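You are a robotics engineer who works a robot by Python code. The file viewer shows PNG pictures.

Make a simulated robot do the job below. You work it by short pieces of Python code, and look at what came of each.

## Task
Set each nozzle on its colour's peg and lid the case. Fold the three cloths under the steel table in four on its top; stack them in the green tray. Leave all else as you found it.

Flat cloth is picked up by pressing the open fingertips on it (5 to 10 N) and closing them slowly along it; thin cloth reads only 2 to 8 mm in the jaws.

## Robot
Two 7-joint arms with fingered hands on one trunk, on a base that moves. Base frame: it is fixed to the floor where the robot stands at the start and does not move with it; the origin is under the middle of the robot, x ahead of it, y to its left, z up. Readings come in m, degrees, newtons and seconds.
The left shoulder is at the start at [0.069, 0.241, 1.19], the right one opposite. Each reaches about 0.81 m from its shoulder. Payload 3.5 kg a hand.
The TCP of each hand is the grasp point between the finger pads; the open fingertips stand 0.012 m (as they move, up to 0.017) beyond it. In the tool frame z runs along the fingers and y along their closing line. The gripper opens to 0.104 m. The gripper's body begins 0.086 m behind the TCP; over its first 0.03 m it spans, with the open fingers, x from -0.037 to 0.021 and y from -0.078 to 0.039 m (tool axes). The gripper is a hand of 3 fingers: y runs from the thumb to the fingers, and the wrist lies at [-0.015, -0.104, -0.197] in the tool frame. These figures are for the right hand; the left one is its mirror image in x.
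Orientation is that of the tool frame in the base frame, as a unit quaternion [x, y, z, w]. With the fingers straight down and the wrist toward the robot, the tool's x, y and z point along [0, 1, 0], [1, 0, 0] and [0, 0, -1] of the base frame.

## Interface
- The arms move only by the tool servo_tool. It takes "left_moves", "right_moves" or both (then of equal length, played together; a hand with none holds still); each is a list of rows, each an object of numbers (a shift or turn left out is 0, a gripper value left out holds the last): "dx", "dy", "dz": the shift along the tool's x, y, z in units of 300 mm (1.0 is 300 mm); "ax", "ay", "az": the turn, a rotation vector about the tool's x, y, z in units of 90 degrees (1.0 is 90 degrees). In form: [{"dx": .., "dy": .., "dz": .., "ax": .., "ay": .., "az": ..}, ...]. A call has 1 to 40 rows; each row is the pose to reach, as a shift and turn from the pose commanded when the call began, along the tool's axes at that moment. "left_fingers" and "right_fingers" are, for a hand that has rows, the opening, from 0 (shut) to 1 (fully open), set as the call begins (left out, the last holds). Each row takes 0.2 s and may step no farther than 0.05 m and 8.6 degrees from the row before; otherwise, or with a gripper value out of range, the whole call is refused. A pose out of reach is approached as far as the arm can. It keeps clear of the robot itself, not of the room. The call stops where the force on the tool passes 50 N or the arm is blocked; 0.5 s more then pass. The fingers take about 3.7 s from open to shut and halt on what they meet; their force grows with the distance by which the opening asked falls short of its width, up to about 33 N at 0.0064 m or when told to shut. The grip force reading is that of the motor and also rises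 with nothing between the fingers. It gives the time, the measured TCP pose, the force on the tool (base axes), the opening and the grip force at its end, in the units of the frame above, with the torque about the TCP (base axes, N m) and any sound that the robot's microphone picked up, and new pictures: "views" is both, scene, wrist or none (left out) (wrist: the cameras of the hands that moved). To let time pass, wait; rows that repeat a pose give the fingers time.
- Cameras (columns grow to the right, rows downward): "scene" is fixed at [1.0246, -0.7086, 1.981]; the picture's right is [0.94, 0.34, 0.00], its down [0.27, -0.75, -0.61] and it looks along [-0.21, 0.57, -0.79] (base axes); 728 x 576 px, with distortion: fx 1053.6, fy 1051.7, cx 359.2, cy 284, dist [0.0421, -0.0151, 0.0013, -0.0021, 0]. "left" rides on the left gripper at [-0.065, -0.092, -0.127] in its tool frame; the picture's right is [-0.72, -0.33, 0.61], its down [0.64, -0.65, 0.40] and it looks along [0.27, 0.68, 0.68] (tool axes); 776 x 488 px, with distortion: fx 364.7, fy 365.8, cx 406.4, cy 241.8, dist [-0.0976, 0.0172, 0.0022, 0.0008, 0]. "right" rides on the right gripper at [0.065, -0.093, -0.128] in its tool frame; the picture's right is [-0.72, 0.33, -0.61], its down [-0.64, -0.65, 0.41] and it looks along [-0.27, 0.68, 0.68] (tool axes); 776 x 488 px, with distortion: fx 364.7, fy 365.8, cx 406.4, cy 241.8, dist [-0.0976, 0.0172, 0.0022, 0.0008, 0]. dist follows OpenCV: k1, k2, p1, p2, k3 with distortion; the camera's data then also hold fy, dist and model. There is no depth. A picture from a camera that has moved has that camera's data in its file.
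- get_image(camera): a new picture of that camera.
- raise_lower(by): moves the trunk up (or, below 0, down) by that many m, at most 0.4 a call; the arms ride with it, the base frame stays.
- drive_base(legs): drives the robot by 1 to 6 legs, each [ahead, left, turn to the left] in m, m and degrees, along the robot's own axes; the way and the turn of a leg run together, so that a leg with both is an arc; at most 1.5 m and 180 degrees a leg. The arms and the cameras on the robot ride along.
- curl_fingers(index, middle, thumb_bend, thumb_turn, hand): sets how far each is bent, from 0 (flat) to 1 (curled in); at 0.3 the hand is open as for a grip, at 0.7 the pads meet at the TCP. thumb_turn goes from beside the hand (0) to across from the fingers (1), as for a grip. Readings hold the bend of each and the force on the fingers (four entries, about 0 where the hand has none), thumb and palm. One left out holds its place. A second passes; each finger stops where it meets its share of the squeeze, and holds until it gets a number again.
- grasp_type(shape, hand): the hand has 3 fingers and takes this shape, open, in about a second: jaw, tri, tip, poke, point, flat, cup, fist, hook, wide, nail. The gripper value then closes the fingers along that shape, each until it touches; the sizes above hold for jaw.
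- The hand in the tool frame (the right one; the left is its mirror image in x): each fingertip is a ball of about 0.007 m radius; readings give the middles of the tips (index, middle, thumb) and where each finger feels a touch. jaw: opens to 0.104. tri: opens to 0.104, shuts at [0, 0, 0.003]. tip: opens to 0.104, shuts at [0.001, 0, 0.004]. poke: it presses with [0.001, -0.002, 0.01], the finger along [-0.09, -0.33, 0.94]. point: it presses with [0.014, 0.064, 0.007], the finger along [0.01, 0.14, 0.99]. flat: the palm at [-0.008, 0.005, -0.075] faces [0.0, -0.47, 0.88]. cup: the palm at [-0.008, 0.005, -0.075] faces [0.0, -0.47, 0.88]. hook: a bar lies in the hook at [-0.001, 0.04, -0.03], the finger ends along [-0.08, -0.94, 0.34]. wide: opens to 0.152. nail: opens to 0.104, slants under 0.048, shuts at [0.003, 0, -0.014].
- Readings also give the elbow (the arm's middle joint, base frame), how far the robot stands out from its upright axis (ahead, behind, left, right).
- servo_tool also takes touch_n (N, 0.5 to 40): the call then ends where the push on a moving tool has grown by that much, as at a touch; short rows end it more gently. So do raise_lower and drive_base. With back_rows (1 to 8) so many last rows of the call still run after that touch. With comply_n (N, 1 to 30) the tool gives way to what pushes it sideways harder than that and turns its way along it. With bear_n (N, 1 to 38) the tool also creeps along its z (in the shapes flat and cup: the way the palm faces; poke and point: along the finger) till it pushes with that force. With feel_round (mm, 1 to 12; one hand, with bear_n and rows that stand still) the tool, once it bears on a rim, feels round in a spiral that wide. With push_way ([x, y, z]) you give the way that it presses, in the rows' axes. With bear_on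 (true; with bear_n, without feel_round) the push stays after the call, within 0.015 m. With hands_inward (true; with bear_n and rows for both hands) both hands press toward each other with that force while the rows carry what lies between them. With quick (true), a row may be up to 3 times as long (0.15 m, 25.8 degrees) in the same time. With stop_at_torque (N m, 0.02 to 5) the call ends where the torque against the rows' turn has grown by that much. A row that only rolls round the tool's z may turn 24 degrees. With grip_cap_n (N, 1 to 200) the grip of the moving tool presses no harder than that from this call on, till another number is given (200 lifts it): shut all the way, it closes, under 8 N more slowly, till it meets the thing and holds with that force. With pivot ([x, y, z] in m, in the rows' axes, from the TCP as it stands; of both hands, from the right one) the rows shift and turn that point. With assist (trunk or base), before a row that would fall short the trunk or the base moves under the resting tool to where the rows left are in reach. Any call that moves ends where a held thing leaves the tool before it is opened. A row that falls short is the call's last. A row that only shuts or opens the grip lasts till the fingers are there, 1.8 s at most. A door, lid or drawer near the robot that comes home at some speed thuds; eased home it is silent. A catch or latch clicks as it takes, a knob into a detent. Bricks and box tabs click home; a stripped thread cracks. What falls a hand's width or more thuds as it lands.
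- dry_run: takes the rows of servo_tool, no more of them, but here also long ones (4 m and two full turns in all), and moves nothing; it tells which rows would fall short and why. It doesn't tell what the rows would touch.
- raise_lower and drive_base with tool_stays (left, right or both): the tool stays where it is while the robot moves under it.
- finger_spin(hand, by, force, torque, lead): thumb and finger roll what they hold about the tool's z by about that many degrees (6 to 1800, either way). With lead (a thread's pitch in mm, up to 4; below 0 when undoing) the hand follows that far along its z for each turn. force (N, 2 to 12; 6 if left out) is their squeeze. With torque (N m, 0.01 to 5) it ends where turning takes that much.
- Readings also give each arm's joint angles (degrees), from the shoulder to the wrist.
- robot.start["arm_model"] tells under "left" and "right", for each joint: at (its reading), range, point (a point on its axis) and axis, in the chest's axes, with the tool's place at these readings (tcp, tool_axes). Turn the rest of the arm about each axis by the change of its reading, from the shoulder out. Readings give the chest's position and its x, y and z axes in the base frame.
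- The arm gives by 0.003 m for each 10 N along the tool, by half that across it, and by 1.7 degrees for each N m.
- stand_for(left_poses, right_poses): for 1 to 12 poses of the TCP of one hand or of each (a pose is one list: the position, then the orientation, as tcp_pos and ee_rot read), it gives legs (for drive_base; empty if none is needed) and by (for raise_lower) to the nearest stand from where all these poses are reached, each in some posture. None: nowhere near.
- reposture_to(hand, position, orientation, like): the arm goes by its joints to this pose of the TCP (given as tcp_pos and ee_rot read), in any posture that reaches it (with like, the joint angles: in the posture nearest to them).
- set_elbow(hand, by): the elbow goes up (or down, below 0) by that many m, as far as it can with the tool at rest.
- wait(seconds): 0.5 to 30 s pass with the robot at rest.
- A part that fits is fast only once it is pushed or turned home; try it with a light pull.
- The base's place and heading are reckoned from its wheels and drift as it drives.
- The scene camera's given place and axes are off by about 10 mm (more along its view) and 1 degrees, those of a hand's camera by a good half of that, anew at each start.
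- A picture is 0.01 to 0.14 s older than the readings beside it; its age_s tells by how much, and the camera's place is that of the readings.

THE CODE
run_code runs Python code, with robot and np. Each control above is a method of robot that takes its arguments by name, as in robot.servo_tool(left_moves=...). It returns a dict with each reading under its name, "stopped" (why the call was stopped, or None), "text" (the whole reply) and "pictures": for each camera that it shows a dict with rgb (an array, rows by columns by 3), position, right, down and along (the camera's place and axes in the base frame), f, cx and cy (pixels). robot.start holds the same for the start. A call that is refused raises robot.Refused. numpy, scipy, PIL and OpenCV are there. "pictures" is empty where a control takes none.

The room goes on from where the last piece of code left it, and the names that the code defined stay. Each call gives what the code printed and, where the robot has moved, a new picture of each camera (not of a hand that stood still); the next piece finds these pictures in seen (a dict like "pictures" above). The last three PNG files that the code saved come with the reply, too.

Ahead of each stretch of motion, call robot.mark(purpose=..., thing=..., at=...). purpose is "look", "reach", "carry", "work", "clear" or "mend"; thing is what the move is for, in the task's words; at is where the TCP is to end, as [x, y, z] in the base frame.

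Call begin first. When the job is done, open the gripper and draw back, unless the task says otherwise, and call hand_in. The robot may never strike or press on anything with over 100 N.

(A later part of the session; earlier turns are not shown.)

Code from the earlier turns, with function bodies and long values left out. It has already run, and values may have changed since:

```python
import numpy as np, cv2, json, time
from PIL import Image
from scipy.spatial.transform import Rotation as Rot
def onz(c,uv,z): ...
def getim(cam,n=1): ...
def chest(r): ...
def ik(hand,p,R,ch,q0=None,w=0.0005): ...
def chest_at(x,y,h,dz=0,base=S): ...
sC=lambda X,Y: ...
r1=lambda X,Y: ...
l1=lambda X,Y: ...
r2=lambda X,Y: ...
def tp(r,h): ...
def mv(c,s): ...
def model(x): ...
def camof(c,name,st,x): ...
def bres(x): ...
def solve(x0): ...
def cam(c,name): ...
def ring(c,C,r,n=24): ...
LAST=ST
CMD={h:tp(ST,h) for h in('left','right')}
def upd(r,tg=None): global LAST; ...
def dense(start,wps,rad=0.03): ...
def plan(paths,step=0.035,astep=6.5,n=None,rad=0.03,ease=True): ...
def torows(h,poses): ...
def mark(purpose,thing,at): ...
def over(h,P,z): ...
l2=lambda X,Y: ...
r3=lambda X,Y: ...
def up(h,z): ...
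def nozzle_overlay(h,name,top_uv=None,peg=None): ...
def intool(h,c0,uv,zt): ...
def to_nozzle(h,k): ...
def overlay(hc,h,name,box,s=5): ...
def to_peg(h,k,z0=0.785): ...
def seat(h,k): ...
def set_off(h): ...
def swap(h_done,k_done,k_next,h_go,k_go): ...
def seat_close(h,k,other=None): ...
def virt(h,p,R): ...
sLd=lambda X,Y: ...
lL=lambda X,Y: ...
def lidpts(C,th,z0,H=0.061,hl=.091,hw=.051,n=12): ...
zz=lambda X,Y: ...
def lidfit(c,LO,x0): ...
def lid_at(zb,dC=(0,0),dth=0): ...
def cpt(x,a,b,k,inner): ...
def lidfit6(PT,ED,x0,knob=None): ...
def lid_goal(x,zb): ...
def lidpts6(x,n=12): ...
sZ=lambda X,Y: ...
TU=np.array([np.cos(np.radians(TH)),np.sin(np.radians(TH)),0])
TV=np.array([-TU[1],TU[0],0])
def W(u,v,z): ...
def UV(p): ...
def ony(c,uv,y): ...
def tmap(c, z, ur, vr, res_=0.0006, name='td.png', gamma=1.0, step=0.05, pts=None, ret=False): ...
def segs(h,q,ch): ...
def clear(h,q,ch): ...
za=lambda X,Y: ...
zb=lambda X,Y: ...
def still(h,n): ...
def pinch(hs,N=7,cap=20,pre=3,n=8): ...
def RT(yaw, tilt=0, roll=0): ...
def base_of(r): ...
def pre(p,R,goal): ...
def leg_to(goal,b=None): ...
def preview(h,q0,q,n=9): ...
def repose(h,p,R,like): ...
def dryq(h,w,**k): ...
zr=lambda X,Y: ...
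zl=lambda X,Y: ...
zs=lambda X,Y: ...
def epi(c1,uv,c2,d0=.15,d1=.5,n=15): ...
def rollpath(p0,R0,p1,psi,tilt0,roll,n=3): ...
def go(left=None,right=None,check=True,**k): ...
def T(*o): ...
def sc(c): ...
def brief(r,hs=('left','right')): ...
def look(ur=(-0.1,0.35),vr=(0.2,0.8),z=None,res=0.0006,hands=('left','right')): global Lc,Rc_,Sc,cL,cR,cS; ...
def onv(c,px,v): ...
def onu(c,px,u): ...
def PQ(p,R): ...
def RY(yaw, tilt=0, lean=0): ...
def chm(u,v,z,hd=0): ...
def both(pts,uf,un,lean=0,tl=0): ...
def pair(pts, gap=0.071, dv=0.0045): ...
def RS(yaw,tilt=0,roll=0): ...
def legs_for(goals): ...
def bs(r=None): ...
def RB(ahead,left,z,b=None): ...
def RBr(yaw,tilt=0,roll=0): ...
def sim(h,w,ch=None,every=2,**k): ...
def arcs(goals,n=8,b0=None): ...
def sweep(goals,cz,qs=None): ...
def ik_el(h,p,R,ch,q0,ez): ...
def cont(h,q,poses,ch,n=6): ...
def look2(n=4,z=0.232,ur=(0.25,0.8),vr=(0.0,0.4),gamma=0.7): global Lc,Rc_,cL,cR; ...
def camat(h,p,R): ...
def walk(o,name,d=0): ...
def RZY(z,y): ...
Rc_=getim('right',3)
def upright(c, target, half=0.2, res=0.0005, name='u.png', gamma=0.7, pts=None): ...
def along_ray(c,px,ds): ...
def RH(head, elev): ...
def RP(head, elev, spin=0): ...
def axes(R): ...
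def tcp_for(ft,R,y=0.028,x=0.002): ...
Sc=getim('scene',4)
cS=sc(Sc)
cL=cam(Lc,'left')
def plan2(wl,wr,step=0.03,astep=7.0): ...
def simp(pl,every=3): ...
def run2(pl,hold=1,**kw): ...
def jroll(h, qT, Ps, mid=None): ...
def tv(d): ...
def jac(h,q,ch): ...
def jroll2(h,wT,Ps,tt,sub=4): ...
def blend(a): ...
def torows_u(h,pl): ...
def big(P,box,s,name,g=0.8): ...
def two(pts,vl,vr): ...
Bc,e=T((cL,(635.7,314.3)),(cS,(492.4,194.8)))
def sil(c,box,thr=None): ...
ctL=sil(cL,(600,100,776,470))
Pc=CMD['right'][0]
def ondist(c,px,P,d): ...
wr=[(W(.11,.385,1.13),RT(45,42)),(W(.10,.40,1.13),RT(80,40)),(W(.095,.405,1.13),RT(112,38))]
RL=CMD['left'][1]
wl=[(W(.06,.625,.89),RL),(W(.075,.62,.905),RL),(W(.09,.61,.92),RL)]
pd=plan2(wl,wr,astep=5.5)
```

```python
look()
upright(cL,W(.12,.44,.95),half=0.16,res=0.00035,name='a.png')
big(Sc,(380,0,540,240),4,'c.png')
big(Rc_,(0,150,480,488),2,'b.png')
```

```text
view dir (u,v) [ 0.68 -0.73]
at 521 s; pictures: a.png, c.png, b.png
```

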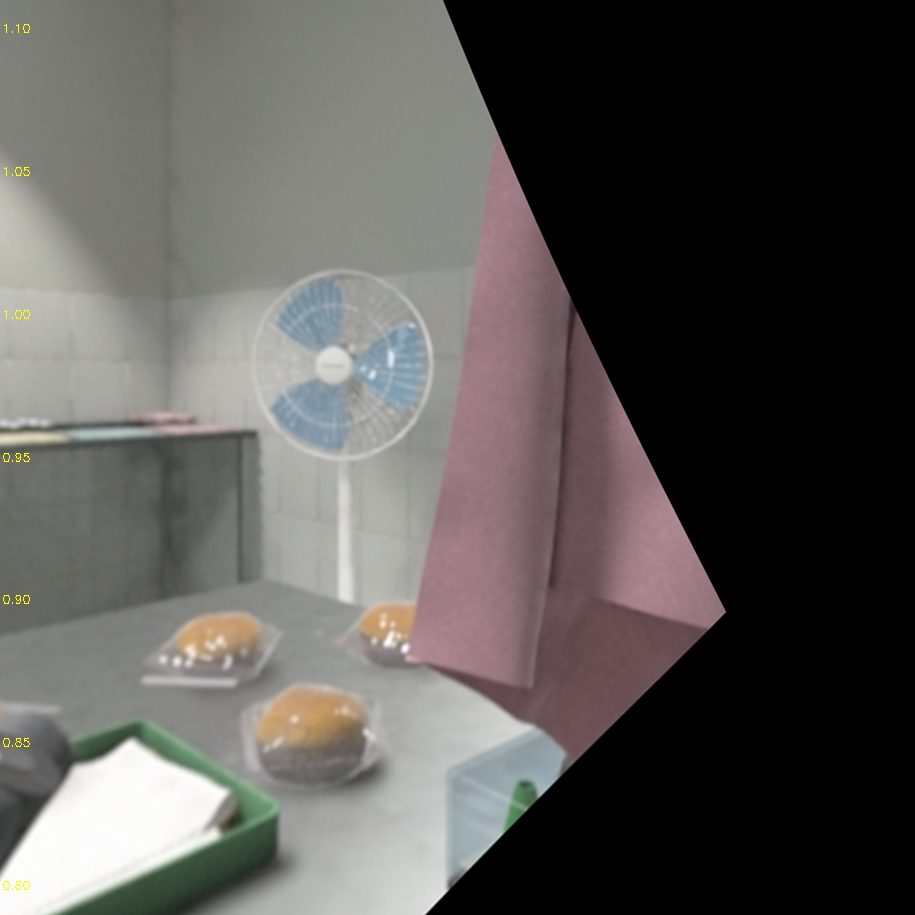

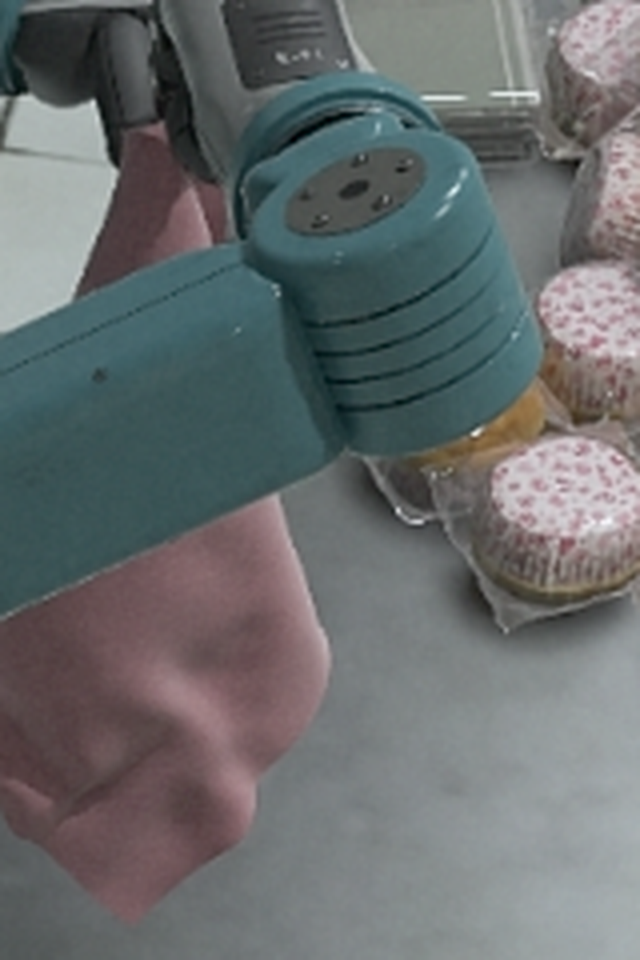

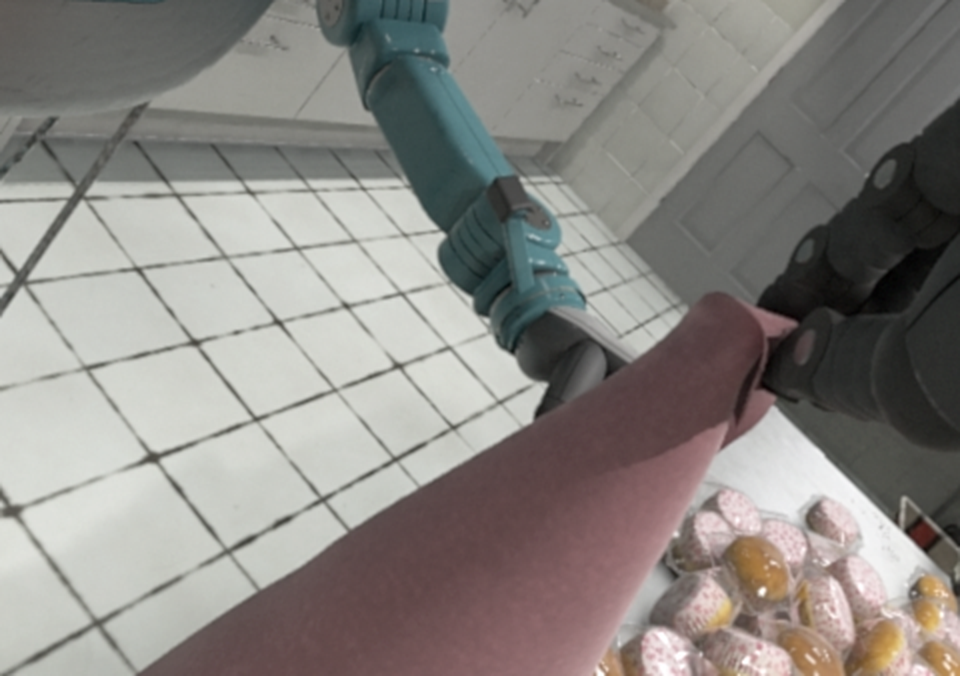

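```python
Lc=getim('left',8);cL=cam(Lc,'left');cL1=cL
a=Lc['rgb'][150:488,560:776].astype(float)
g=a[...,0]*0.6+a[...,1]*0.2+a[...,2]*0.2
g=np.clip((g-55)/(165-55),0,1)
Image.fromarray((g*255).astype(np.uint8)).resize((864,1352),Image.BICUBIC).save('a.png')
o=np.array(cL['position']);print(UV(o))
for nm,px in(('left tip',(587,392)),('right tip',(638,442)),('back corner',(676,407))):
    v=onz(cL,px,0.8)-o;v/=np.linalg.norm(v)
    print(nm,[(UV(o+v*d).round(3).tolist(),round(float(np.linalg.norm(o+v*d-CMD['right'][0])),3)) for d in(0.2,0.23,0.26,0.29,0.32)])
```

```text
[-0.0785  0.6512  0.9787]
left tip [([0.059, 0.521, 0.914], 0.248), ([0.079, 0.502, 0.904], 0.246), ([0.1, 0.482, 0.894], 0.248), ([0.12, 0.462, 0.885], 0.253), ([0.141, 0.443, 0.875], 0.262)]
right tip [([0.037, 0.504, 0.909], 0.249), ([0.054, 0.482, 0.898], 0.247), ([0.072, 0.459, 0.888], 0.249), ([0.089, 0.437, 0.877], 0.255), ([0.106, 0.415, 0.867], 0.263)]
back corner [([0.038, 0.496, 0.93], 0.227), ([0.055, 0.473, 0.922], 0.222), ([0.072, 0.449, 0.915], 0.221), ([0.09, 0.426, 0.908], 0.223), ([0.107, 0.403, 0.9], 0.23)]
at 521 s; pictures: a.png
```

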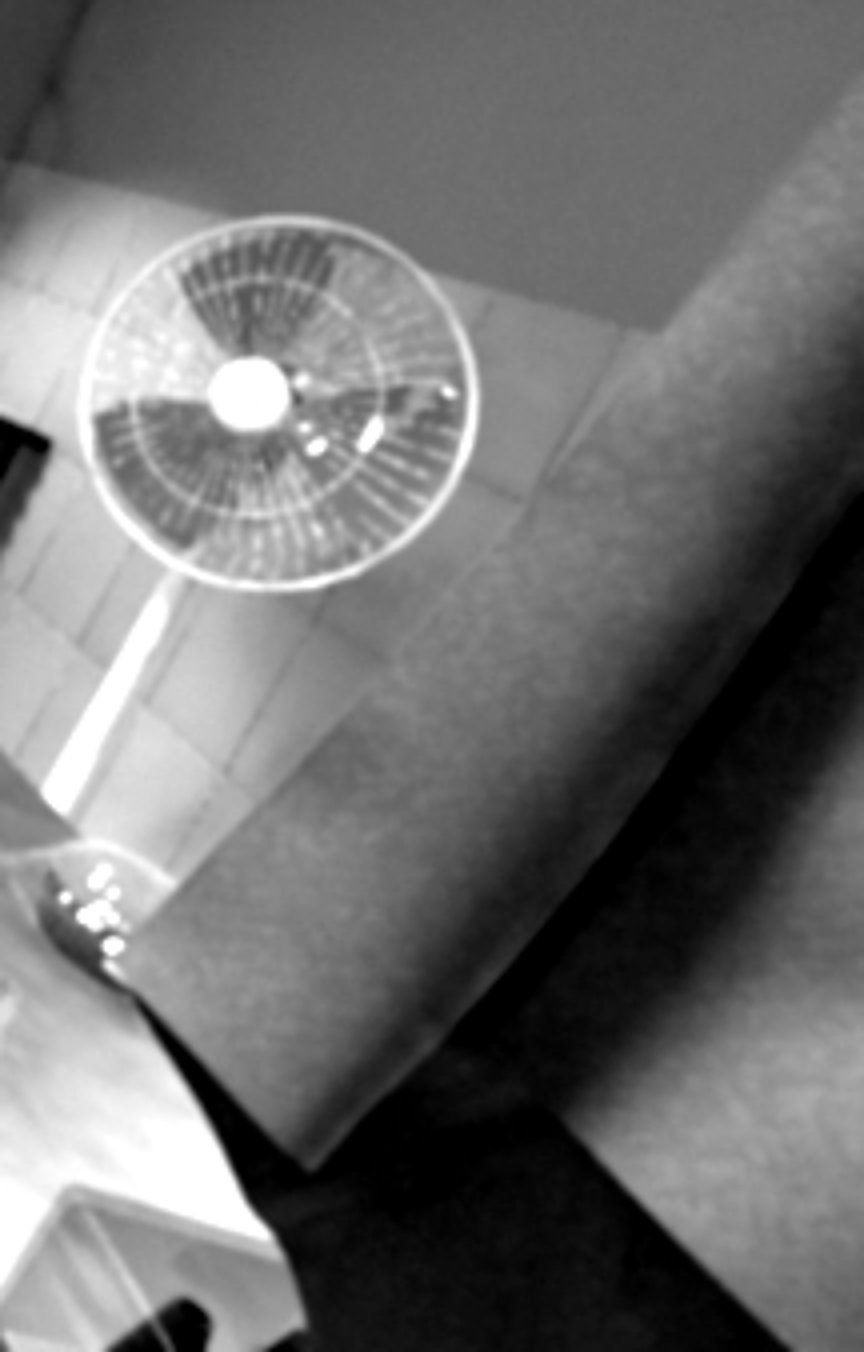

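```python
def RS(head,dip,spin=0):
    # fingers point to heading, dip below level; closing line level (spin turns it about the fingers)
    h,d=np.radians(head),np.radians(dip);z=TU*np.cos(h)*np.cos(d)+TV*np.sin(h)*np.cos(d)-np.array([0,0,np.sin(d)])
    y=-TU*np.sin(h)+TV*np.cos(h);R=np.c_[np.cross(y,z),y,z]
    return R@Rot.from_euler('z',spin,degrees=True).as_matrix()
Rg=RS(-92,20)
w=[(W(.10,.585,.928),RS(-75,18,-10)),(W(.098,.555,.935),Rg)]
print(tv(Rg[:,0]),tv(Rg[:,1]),tv(Rg[:,2]),tv(RS(-75,18,-10)[:,1]),tv(RL[:,1]))
sim('left',w+[(W(.09,.47,.912),Rg)],every=2)
go(left=w,dry=True);
```

```text
[ 0.01  0.34 -0.94] [ 1.   -0.03  0.  ] [-0.03 -0.94 -0.34] [ 0.94  0.31 -0.17] [0.84 0.43 0.32]
l 0 [ -2  33 -21 108 117   3 -22] elbow [-0.35  0.84  0.98] 0.0 (0.195, 'hand0')
l 2 [ 15  50 -44 110 142  15 -22] elbow [-0.29  0.91  1.03] 0.0 (0.203, 'hand0')
l 4 [ 34  57 -63 110 163  15 -21] elbow [-0.24  0.93  1.08] 0.0 (0.209, 'hand0')
l 6 [ 41  56 -68 104 162   2 -24] elbow [-0.22  0.92  1.09] 0.0 (0.213, 'hand0')
l 8 [ 46  52 -72  99 158  -6 -26] elbow [-0.2   0.91  1.08] 0.0 (0.212, 'hand0')
l 10 [ 46  44 -75  98 157   1 -27] elbow [-0.18  0.88  1.06] 0.0 (0.197, 'hand0')
l 11 [ 46  42 -76  97 157   2 -27] elbow [-0.18  0.87  1.06] 0.0 (0.194, 'hand0')
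dry 10 every row is in reach
left fingertips at the last pose, as now bent (base frame): [[0.724, 0.502, 0.939], [0.725, 0.507, 0.923], [0.683, 0.501, 0.934]]
at 521 s; pictures: scene
```

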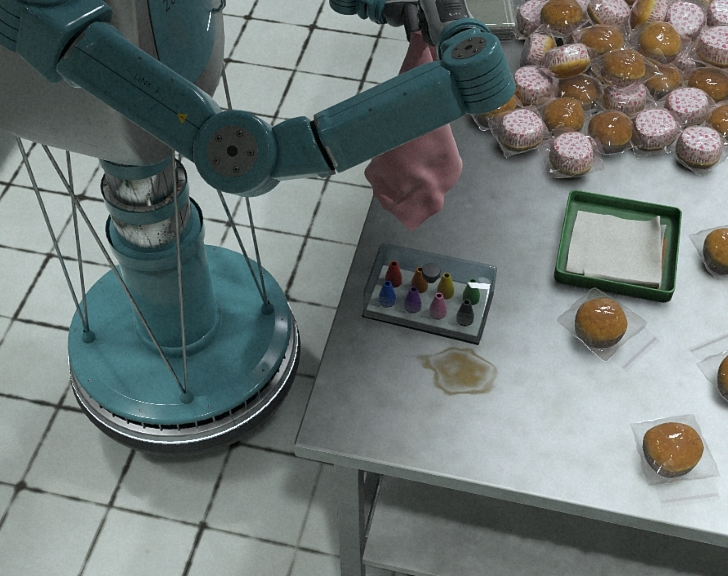

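```python
def simq(h,pl_):
    ch=chest(LAST);q=np.array(LAST[h+'_joint angles'],float);Q=[]
    for p,R in pl_:
        q,e,ea=ik(h,p,R,ch,q,w=0.002);Q.append(q)
    return np.array(Q)
for hd,dp,sp in ((-92,20,15),(-100,20,15),(-100,28,10),(-105,25,20),(-95,30,20),(-105,30,10)):
    Rg=RS(hd,dp,sp);pp_=plan({'left':[(W(.103,.555,.94),Rg)]})['left'];n0=len(pp_)
    Q=simq('left',pp_+[(W(.103-.013*k/4,.555-.085*k/4,.94-.028*k/4),Rg) for k in range(1,5)])
    print(hd,dp,sp,tv(Rg[:,1]),np.round(Q[n0//2]).astype(int),np.round(Q[n0-1]).astype(int),np.round(Q[-1]).astype(int))
```

```text
-92 20 15 [ 0.96 -0.12  0.24] [ 10  36 -23  99 114 -20 -16] [ 20  35 -28  92 116 -34 -15] [ 21  27 -37  91 108 -24 -13]
-100 20 15 [ 0.94 -0.25  0.24] [ 14  34 -22  94 116 -31 -18] [ 25  33 -27  84 118 -46 -19] [ 25  24 -34  84 111 -37 -18]
-100 28 10 [ 0.96 -0.25  0.15] [ 22  46 -38  99 114 -18  -7] [ 33  43 -43  91 114 -34  -6] [ 36  35 -53  92 102 -23   4]
-105 25 20 [ 0.87 -0.38  0.31] [ 13  33 -20  94 115 -33 -23] [ 30  31 -27  79 117 -54 -25] [ 29  23 -33  80 111 -45 -24]
-95 30 20 [ 0.92 -0.25  0.3 ] [ 16  40 -29  99 111 -22 -15] [ 26  39 -33  93 111 -35 -14] [ 28  31 -43  93  99 -25  -7]
-105 30 10 [ 0.93 -0.34  0.15] [ 19  45 -34  99 113 -19  -9] [ 35  41 -41  88 114 -41  -8] [ 36  33 -50  88 103 -31  -1]
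at 521 s; pictures: none, as the robot has not moved
```

```python
Rg=RS(-98,25,14)
mark('reach','pink cloth: its second corner',W(.09,.47,.914))
go(left=[(W(.103,.555,.94),Rg)],lf=0.4,hold=1)
Lc=getim('left',6);cL=cam(Lc,'left');cL2=cL
Image.fromarray(Lc['rgb']).resize((1552,976),Image.LANCZOS).save('b.png')
upright(cL,W(.09,.48,.93),half=0.13,res=0.0003,name='a.png')
```

```text
t 523.3 stopped: None
  left uv [0.1025 0.5553 0.9402] F [-1.0, 0.3, 0.4] gap 0.0407 grip 0.0 q [ 28.  39. -35.  90. 116. -36. -13.]
view dir (u,v) [ 0.4  -0.92]
at 523 s; pictures: scene, left, b.png, a.png
```

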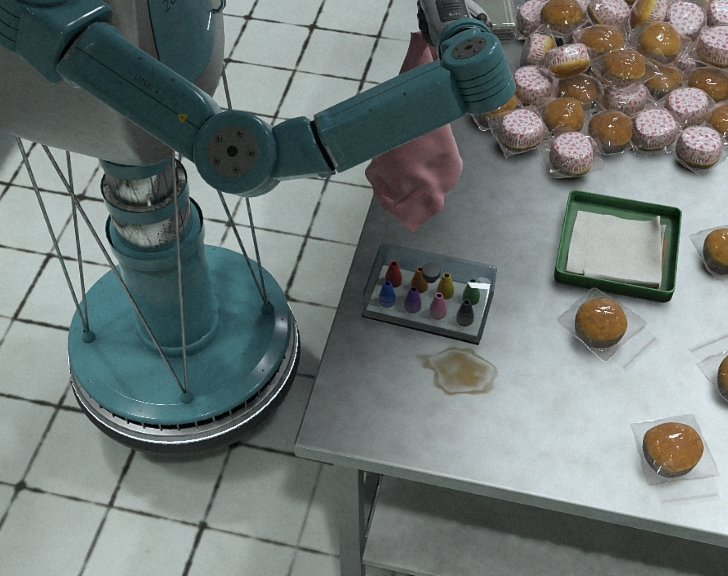

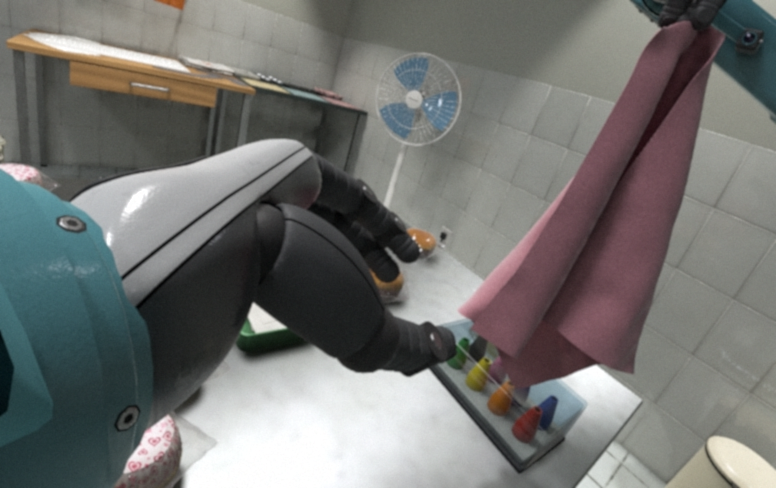

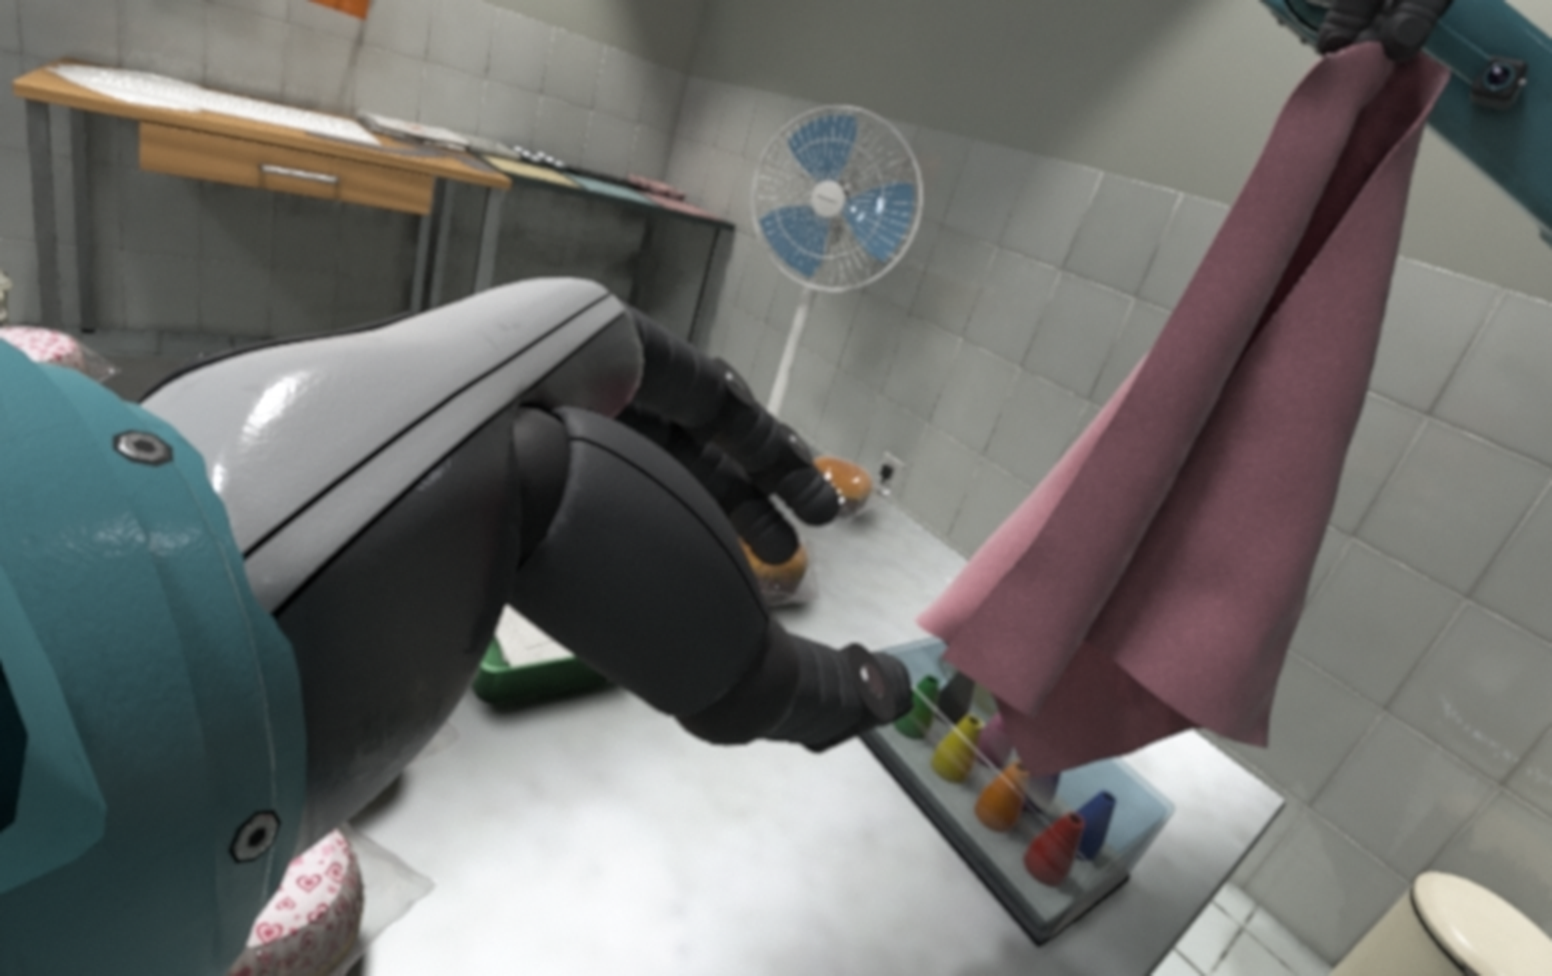

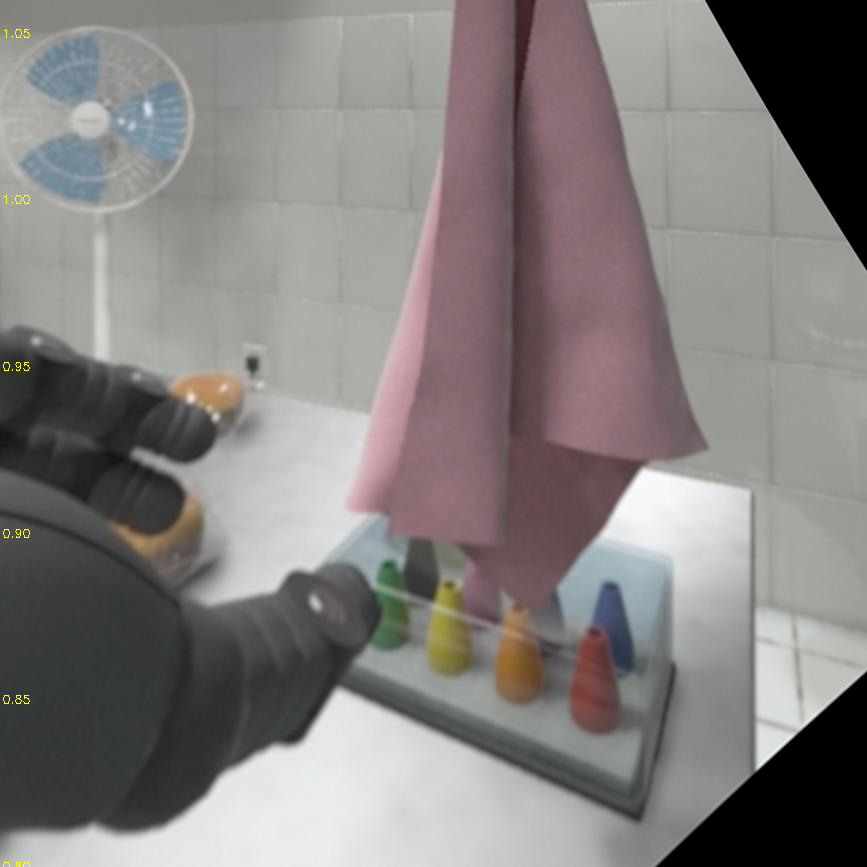

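```python
big(Lc,(440,220,660,400),6,'a.png')
Pc=CMD['right'][0]
for nm,a_,b_ in(('left tip',(587,392),(471.5,328.5)),('left tip->bright',(587,392),(459,311.5)),('right tip',(638,442),(515,357)),('back',(696,426),(557,329))):
    p,e=T((cL1,a_),(cL2,b_));print(nm,p.round(3),e,round(float(np.linalg.norm(W(*p)-Pc)),3))
Sc=getim('scene',4);cS=sc(Sc)
print('bright/scene',T((cL2,(459,311.5)),(cS,(462.5,168))),T((cL2,(634,372)),(cS,(364.5,173))))
```

```text
left tip [0.109 0.472 0.891] [0.0011, 0.0011] 0.249
left tip->bright [0.142 0.441 0.875] [0.0009, 0.0009] 0.262
right tip [0.079 0.45  0.883] [0.0, 0.0] 0.251
back [0.07 0.43 0.91] [0.0015, 0.0015] 0.223
bright/scene (array([0.153 , 0.4199, 0.8626]), [0.001, 0.001]) (array([0.0184, 0.3541, 0.8862]), [0.0007, 0.0007])
at 523 s; pictures: a.png
```

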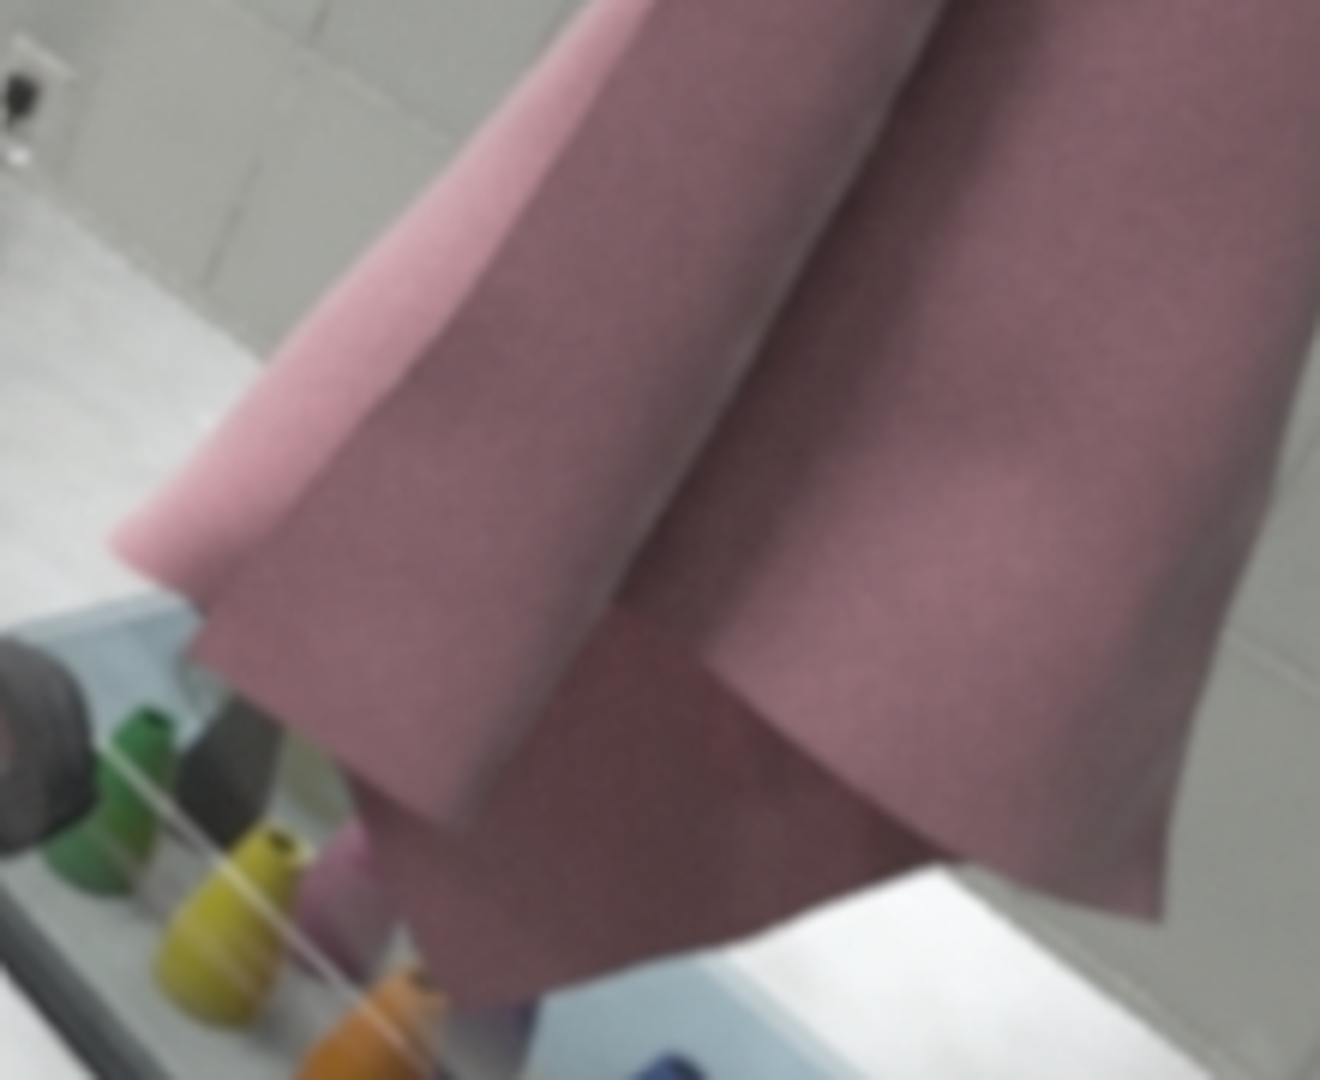

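```python
ct1=sil(cL1,(585,150,776,487))
ct1=ct1[(ct1[:,1]<394)&(ct1[:,0]<772)&(ct1[:,1]>175)]
for pz in ((185,657),(240,580),(300,505),(370,410),(445,325),(560,140)):
    p2=(440+pz[0]/6,220+pz[1]/6)
    E=[T((cL1,(q[0]-.4,q[1]-.4)),(cL2,p2)) for q in ct1];er=[x[1][0] for x in E];i=int(np.argmin(er));print(pz,ct1[i],E[i][0].round(4),er[i])
print(T((cL1,(587.5,391.5)),(cL2,(470.8,329.5))))
print(LAST['left_fingertips'])
```

```text
(185, 657) [588 387] [0.1054 0.4786 0.8953] 0.0001
(240, 580) [601 377] [0.1063 0.4729 0.9043] 0.0001
(300, 505) [614 361] [0.1026 0.4746 0.9182] 0.0002
(370, 410) [629 346] [0.1017 0.4713 0.9309] 0.0001
(445, 325) [644 330] [0.0982 0.4713 0.9442] 0.0001
(560, 140) [671 300] [0.0982 0.4652 0.9666] 0.0
(array([0.1085, 0.4733, 0.891 ]), [0.0005, 0.0005])
[[-0.0055, 0.0279, 0.0041], [0.011, 0.0282, 0.004], [0.0003, -0.0295, 0.0024]]
at 523 s; pictures: none, as the robot has not moved
```

```python
Rg2=RS(-112,18,10);tg=W(.091,.4635,.913)
w=[(tg-0.055*Rg2[:,2],Rg2),(tg,Rg2)]
sim('left',w,every=3,step=0.014)
go(left=w,step=0.014,rad=0.015,hold=1)
Lc=getim('left',4);cL=cam(Lc,'left')
big(Lc,(280,130,640,430),3.5,'a.png')
```

```text
l 0 [ 29  37 -35  87 118 -39 -14] elbow [-0.22  0.86  1.02] 0.0 (0.223, 'hand0')
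l 3 [ 37  27 -37  70 123 -55 -20] elbow [-0.18  0.81  1.01] 0.0 (0.204, 'wrist0')
l 6 [ 35  24 -39  71 120 -50 -20] elbow [-0.18  0.79  1.  ] 0.0 (0.192, 'wrist0')
l 8 [ 35  23 -40  72 120 -49 -20] elbow [-0.18  0.79  1.  ] 0.0 (0.188, 'wrist0')
t 525.6 stopped: None
  left uv [0.0899 0.4638 0.913 ] F [-0.5, 0.8, 0.6] gap 0.0407 grip 0.0 q [ 35.  24. -41.  73. 120. -48. -20.]
at 526 s; pictures: scene, left, a.png
```

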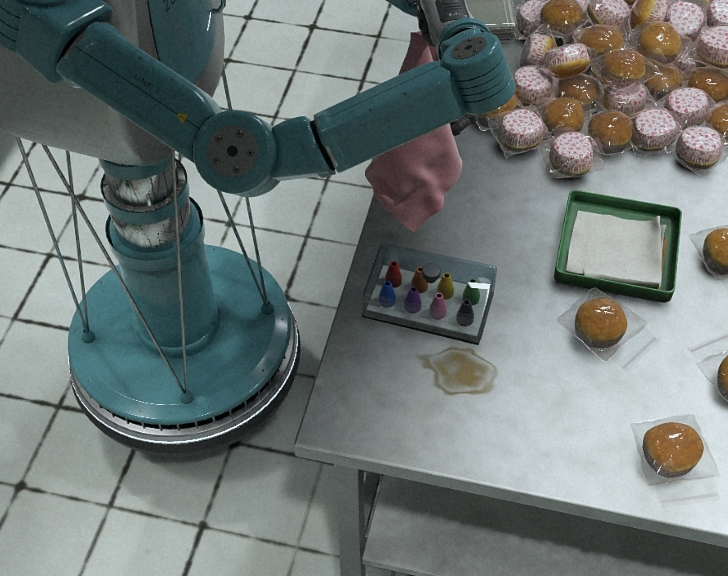

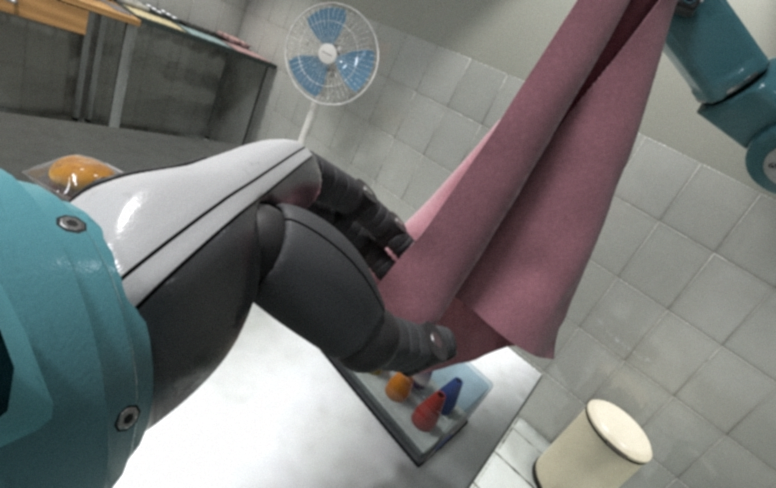

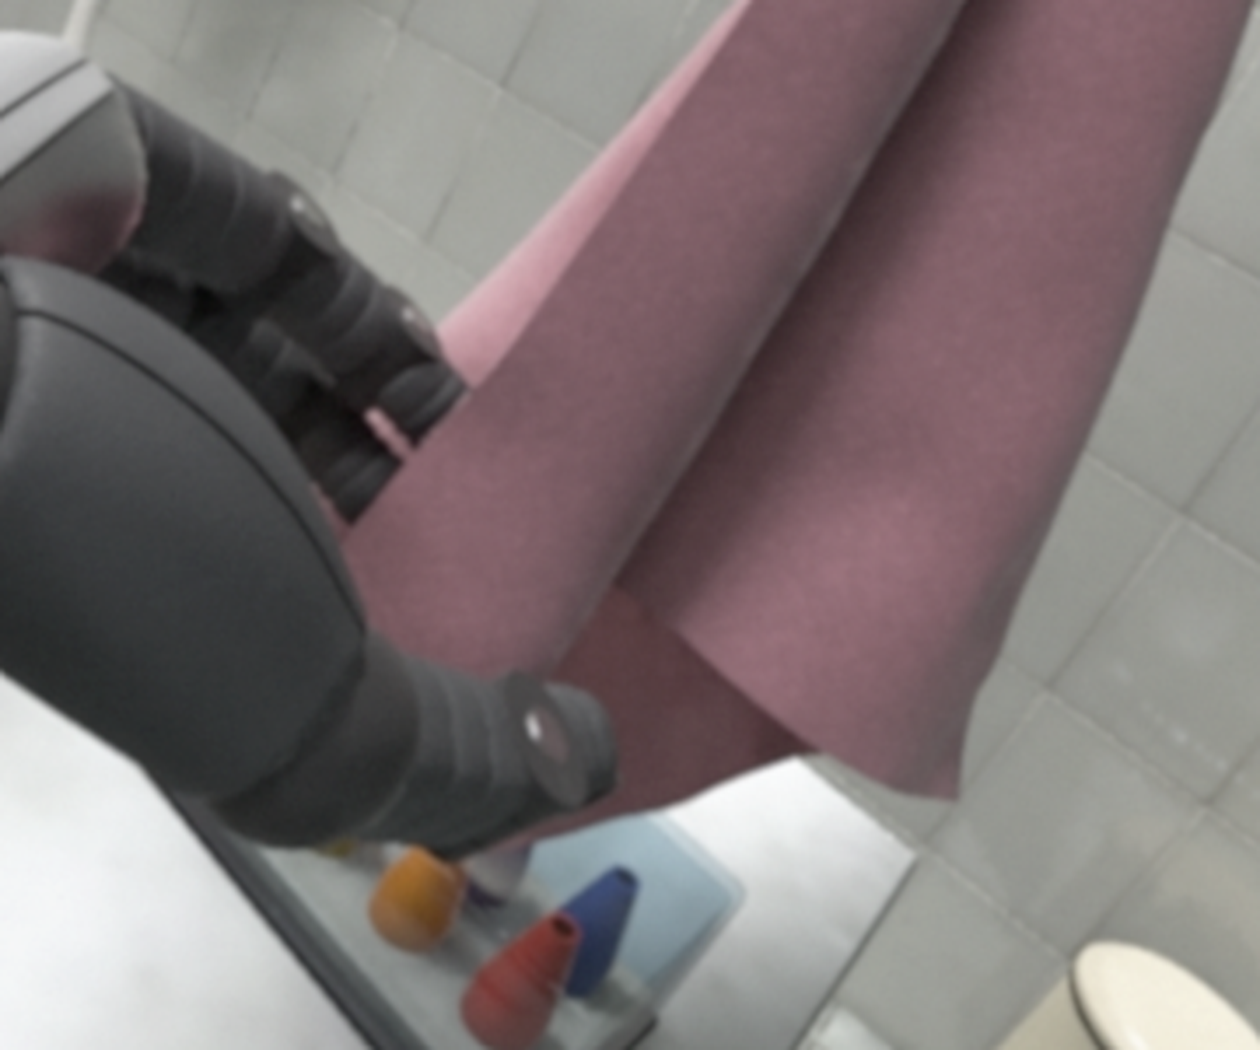

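```python
mark('work','pink cloth: take its second corner',tg)
r=robot.servo_tool(**still('left',8),left_fingers=0,grip_cap_n=20);upd(r);brief(r);print(r['left_fingertips'])
Lc=getim('left',4);cL=cam(Lc,'left')
big(Lc,(280,130,640,430),3.5,'a.png')
print(np.linalg.norm(CMD['left'][0]-CMD['right'][0]))
```

```text
t 529.4 stopped: None
  left uv [0.09   0.4639 0.9133] F [-0.3, 0.6, 1.9] gap 0.0 grip 19.6 q [ 35.  24. -41.  73. 120. -48. -20.]
  right uv [0.0949 0.4042 1.1302] F [2.0, -0.6, -0.1] gap 0.0 grip 19.9 q [ 73.  22. -46.  65. 128. -89. -69.]
[[-0.0067, 0.0048, 0.0053], [0.0088, -0.0001, 0.0044], [0.0005, -0.006, 0.004]]
0.22478267281977038
at 530 s; pictures: scene, left, a.png
```

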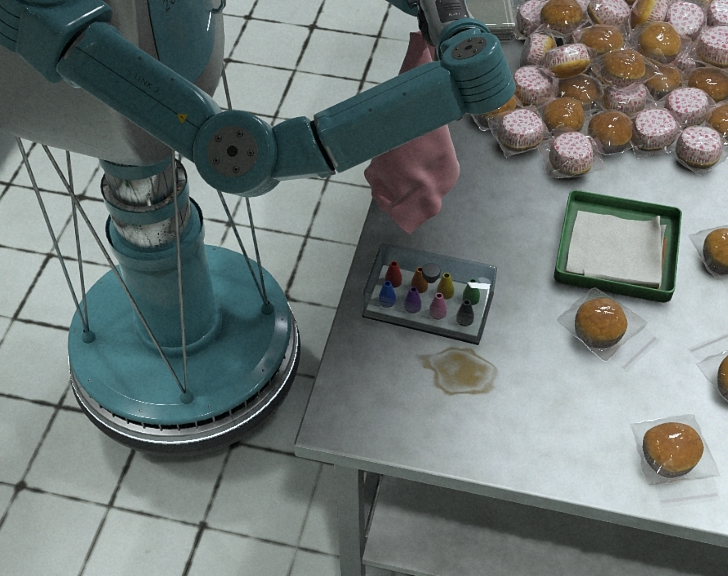

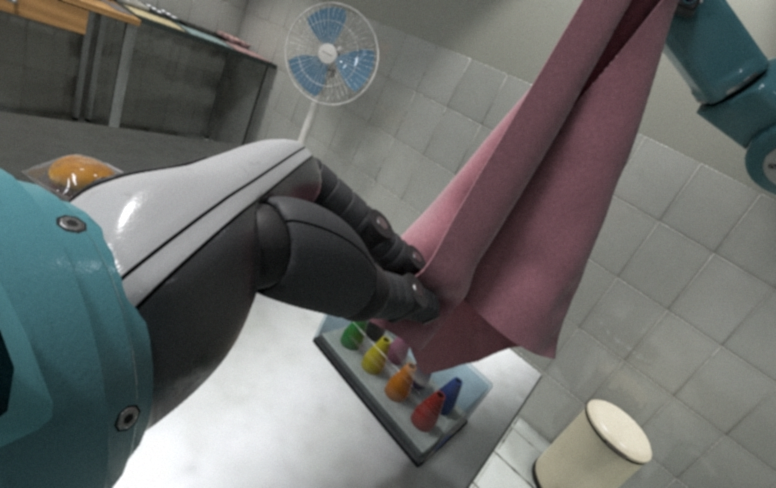

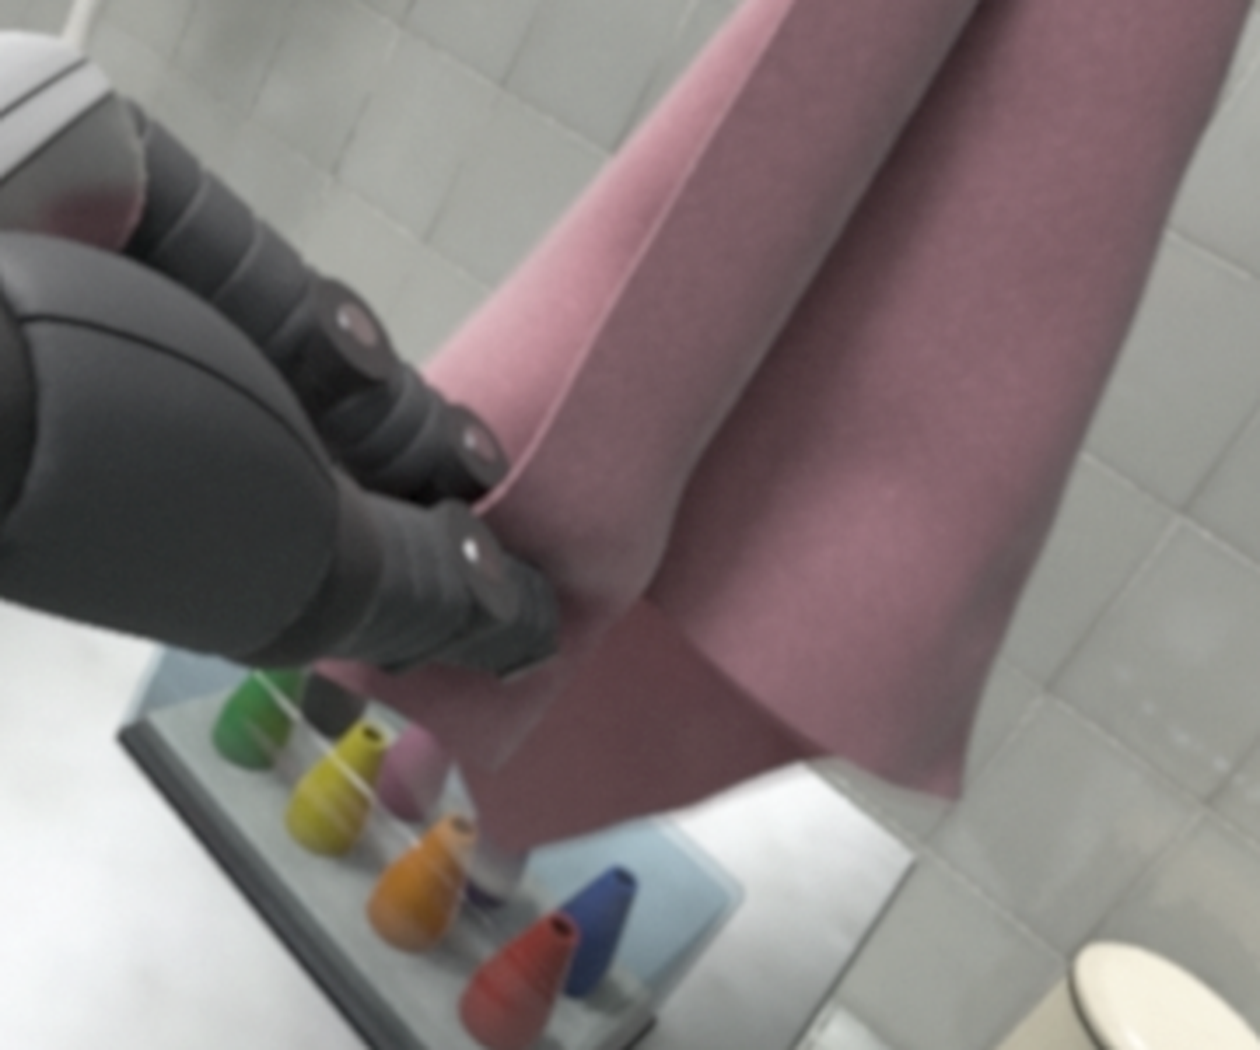

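```python
wl=[(W(.075,.53,.935),RS(-100,35,12)),(W(.045,.585,.965),RT(-35,8,-28)),(W(.0,.602,.965),RT(-20,8,-10))]
wr=[(W(.075,.395,1.09),RT(114,28)),(W(.045,.387,1.02),RT(120,12)),(W(.0,.39,.96),RY(125,0,5))]
pe=plan2(wl,wr,step=0.022,astep=6);simp(pe,3)
w2l=[(W(-.045,.602,.88),RT(-12,5,-5)),(W(-.04,.602,.80),RT(-10,5,-5)),(W(.0,.60,.76),RT(-10,5,-5)),(W(.1,.595,.735),RT(-10,8,-5)),(W(.22,.59,.73),RT(-10,10,-5))]
w2r=[(W(-.045,.39,.875),RY(125,-5,5)),(W(-.04,.39,.795),RY(125,-8,5)),(W(.0,.388,.76),RY(122,-12,10)),(W(.1,.384,.745),RY(115,-15,20)),(W(.215,.38,.745),RY(108,-15,32))]
sim('right',wr+w2r,every=4);sim('left',wl+w2l,every=4)
print(robot.dry_run(left_moves=torows('left',pe['left']+w2l),right_moves=torows('right',pe['right']+w2r))['text'].split('\n')[0])
```

```text
l 0 [ 34  27 -41  77 119 -45 -17] [-0.19  0.81  1.  ] 0.0 (0.196, 'hand0')
l 3 [ 33  44 -47 100 100 -29   5] [-0.21  0.88  1.04] 0.0 (0.228, 'hand0')
l 6 [ 40  54 -49 109  87 -36  16] [-0.21  0.92  1.08] 0.0 (0.262, 'hand0')
l 9 [ 44  58 -51 118  74 -45  24] [-0.21  0.93  1.11] 0.0 (0.284, 'hand0')
l 12 [ 38  61 -48 136  43 -58  50] [-0.23  0.94  1.1 ] 0.0 (0.289, 'hand0')
l 14 [ 37  59 -49 141  34 -66  56] [-0.23  0.94  1.1 ] 0.0 (0.29, 'hand0')
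r 0 [ 73  22 -47  66 127 -89 -69] [-0.06  0.11  1.14] 0.0 (0.388, 'elbow0')
r 3 [ 72  25 -50  73 123 -89 -68] [-0.07  0.1   1.14] 0.0 (0.385, 'elbow0')
r 6 [ 71  27 -54  78 117 -89 -68] [-0.07  0.09  1.13] 0.0 (0.376, 'hand0')
r 9 [ 70  28 -59  85 110 -87 -67] [-0.08  0.09  1.13] 0.0 (0.34, 'hand0')
r 12 [ 68  30 -64  97  99 -83 -63] [-0.09  0.08  1.12] 0.0 (0.302, 'hand0')
r 14 [ 67  30 -66 102  95 -82 -61] [-0.09  0.08  1.11] 0.0 (0.288, 'hand0')
sep [0.221, 0.215, 0.21, 0.207, 0.204, 0.202, 0.201, 0.202, 0.204, 0.206, 0.208, 0.21, 0.211, 0.212, 0.212]
every row is in reach
r 0 [ 73  23 -47  68 126 -89 -69] elbow [-0.06  0.11  1.14] 0.0 (0.387, 'elbow0')
r 4 [ 70  28 -59  86 110 -87 -67] elbow [-0.08  0.09  1.13] 0.0 (0.34, 'hand0')
r 8 [ 62  31 -71 107  86 -77 -59] elbow [-0.1   0.07  1.09] 0.0 (0.238, 'hand0')
r 12 [ 53  27 -80  95  69 -66 -63] elbow [-0.13  0.1   1.05] 0.0 (0.11, 'hand0')
r 16 [ 55  18 -79  72  57 -53 -65] elbow [-0.11  0.14  1.05] 0.0 (0.068, 'hand0')
r 20 [ 58   7 -75  44  60 -38 -78] elbow [-0.09  0.2   1.06] 0.0 (0.061, 'hand0')
l 0 [ 34  27 -42  78 118 -45 -17] elbow [-0.19  0.81  1.  ] 0.0 (0.197, 'hand0')
l 4 [ 37  50 -49 106  89 -32  15] elbow [-0.21  0.91  1.06] 0.0 (0.247, 'hand0')
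l 8 [ 42  59 -50 123  66 -47  30] elbow [-0.22  0.94  1.11] 0.0 (0.284, 'hand0')
l 12 [ 30  57 -51 142  22 -69  59] elbow [-0.25  0.93  1.07] 0.0 (0.256, 'hand0')
l 16 [ 17  48 -59 126  -3 -61  66] elbow [-0.28  0.9   1.02] 0.0 (0.132, 'hand0')
l 20 [ 29  36 -61  95   3 -44  61] elbow [-0.22  0.84  1.  ] 0.0 (0.065, 'hand0')
l 24 [ 46  21 -65  59  16 -28  50] elbow [-0.14  0.77  1.02] 0.0 (0.056, 'hand0')
l 25 [ 48  19 -66  54  18 -26  49] elbow [-0.13  0.76  1.02] 0.0 (0.055, 'hand0')
every row is in reach
at 530 s; pictures: scene
```

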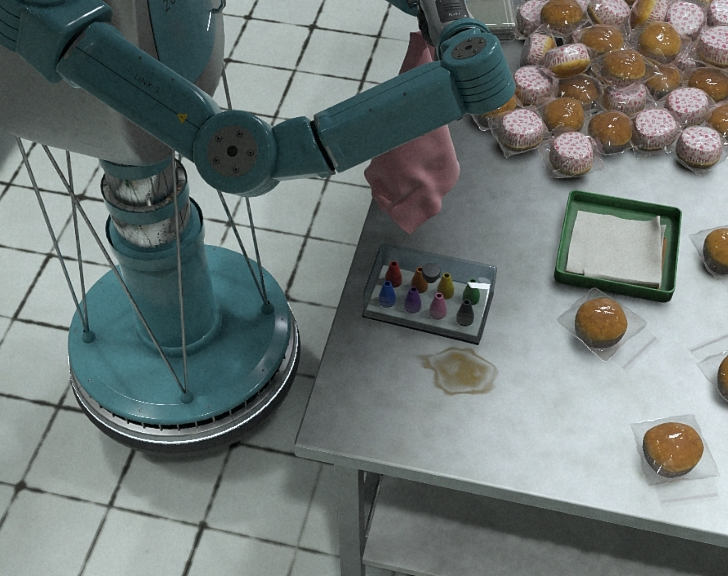

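```python
wl=[(W(.075,.53,.94),RS(-100,35,12)),(W(.04,.585,.97),RT(-35,8,-28)),(W(-.005,.60,.965),RT(-20,8,-10))]
wr=[(W(.075,.395,1.09),RT(114,28)),(W(.04,.387,1.025),RT(120,12)),(W(-.005,.391,.965),RY(125,0,5))]
pe=plan2(wl,wr,step=0.019,astep=5.5)
mark('work','pink cloth: spread it between both hands',W(-.005,.60,.965))
r=run2(pe,hold=3)
look()
big(Sc,(290,20,490,280),4,'c.png')
```

```text
t 534.2 stopped: None
  left uv [-0.006   0.6001  0.9655] F [1.0, -2.0, 0.5] gap 0.0 grip 19.4 q [ 40.  61. -54. 142.  33. -65.  59.]
  right uv [-0.0046  0.3909  0.966 ] F [0.5, 1.3, 0.1] gap 0.0 grip 19.3 q [ 67.  31. -66. 104.  95. -82. -60.]
at 536 s; pictures: scene, right, left, td.png, lr.png, c.png
```

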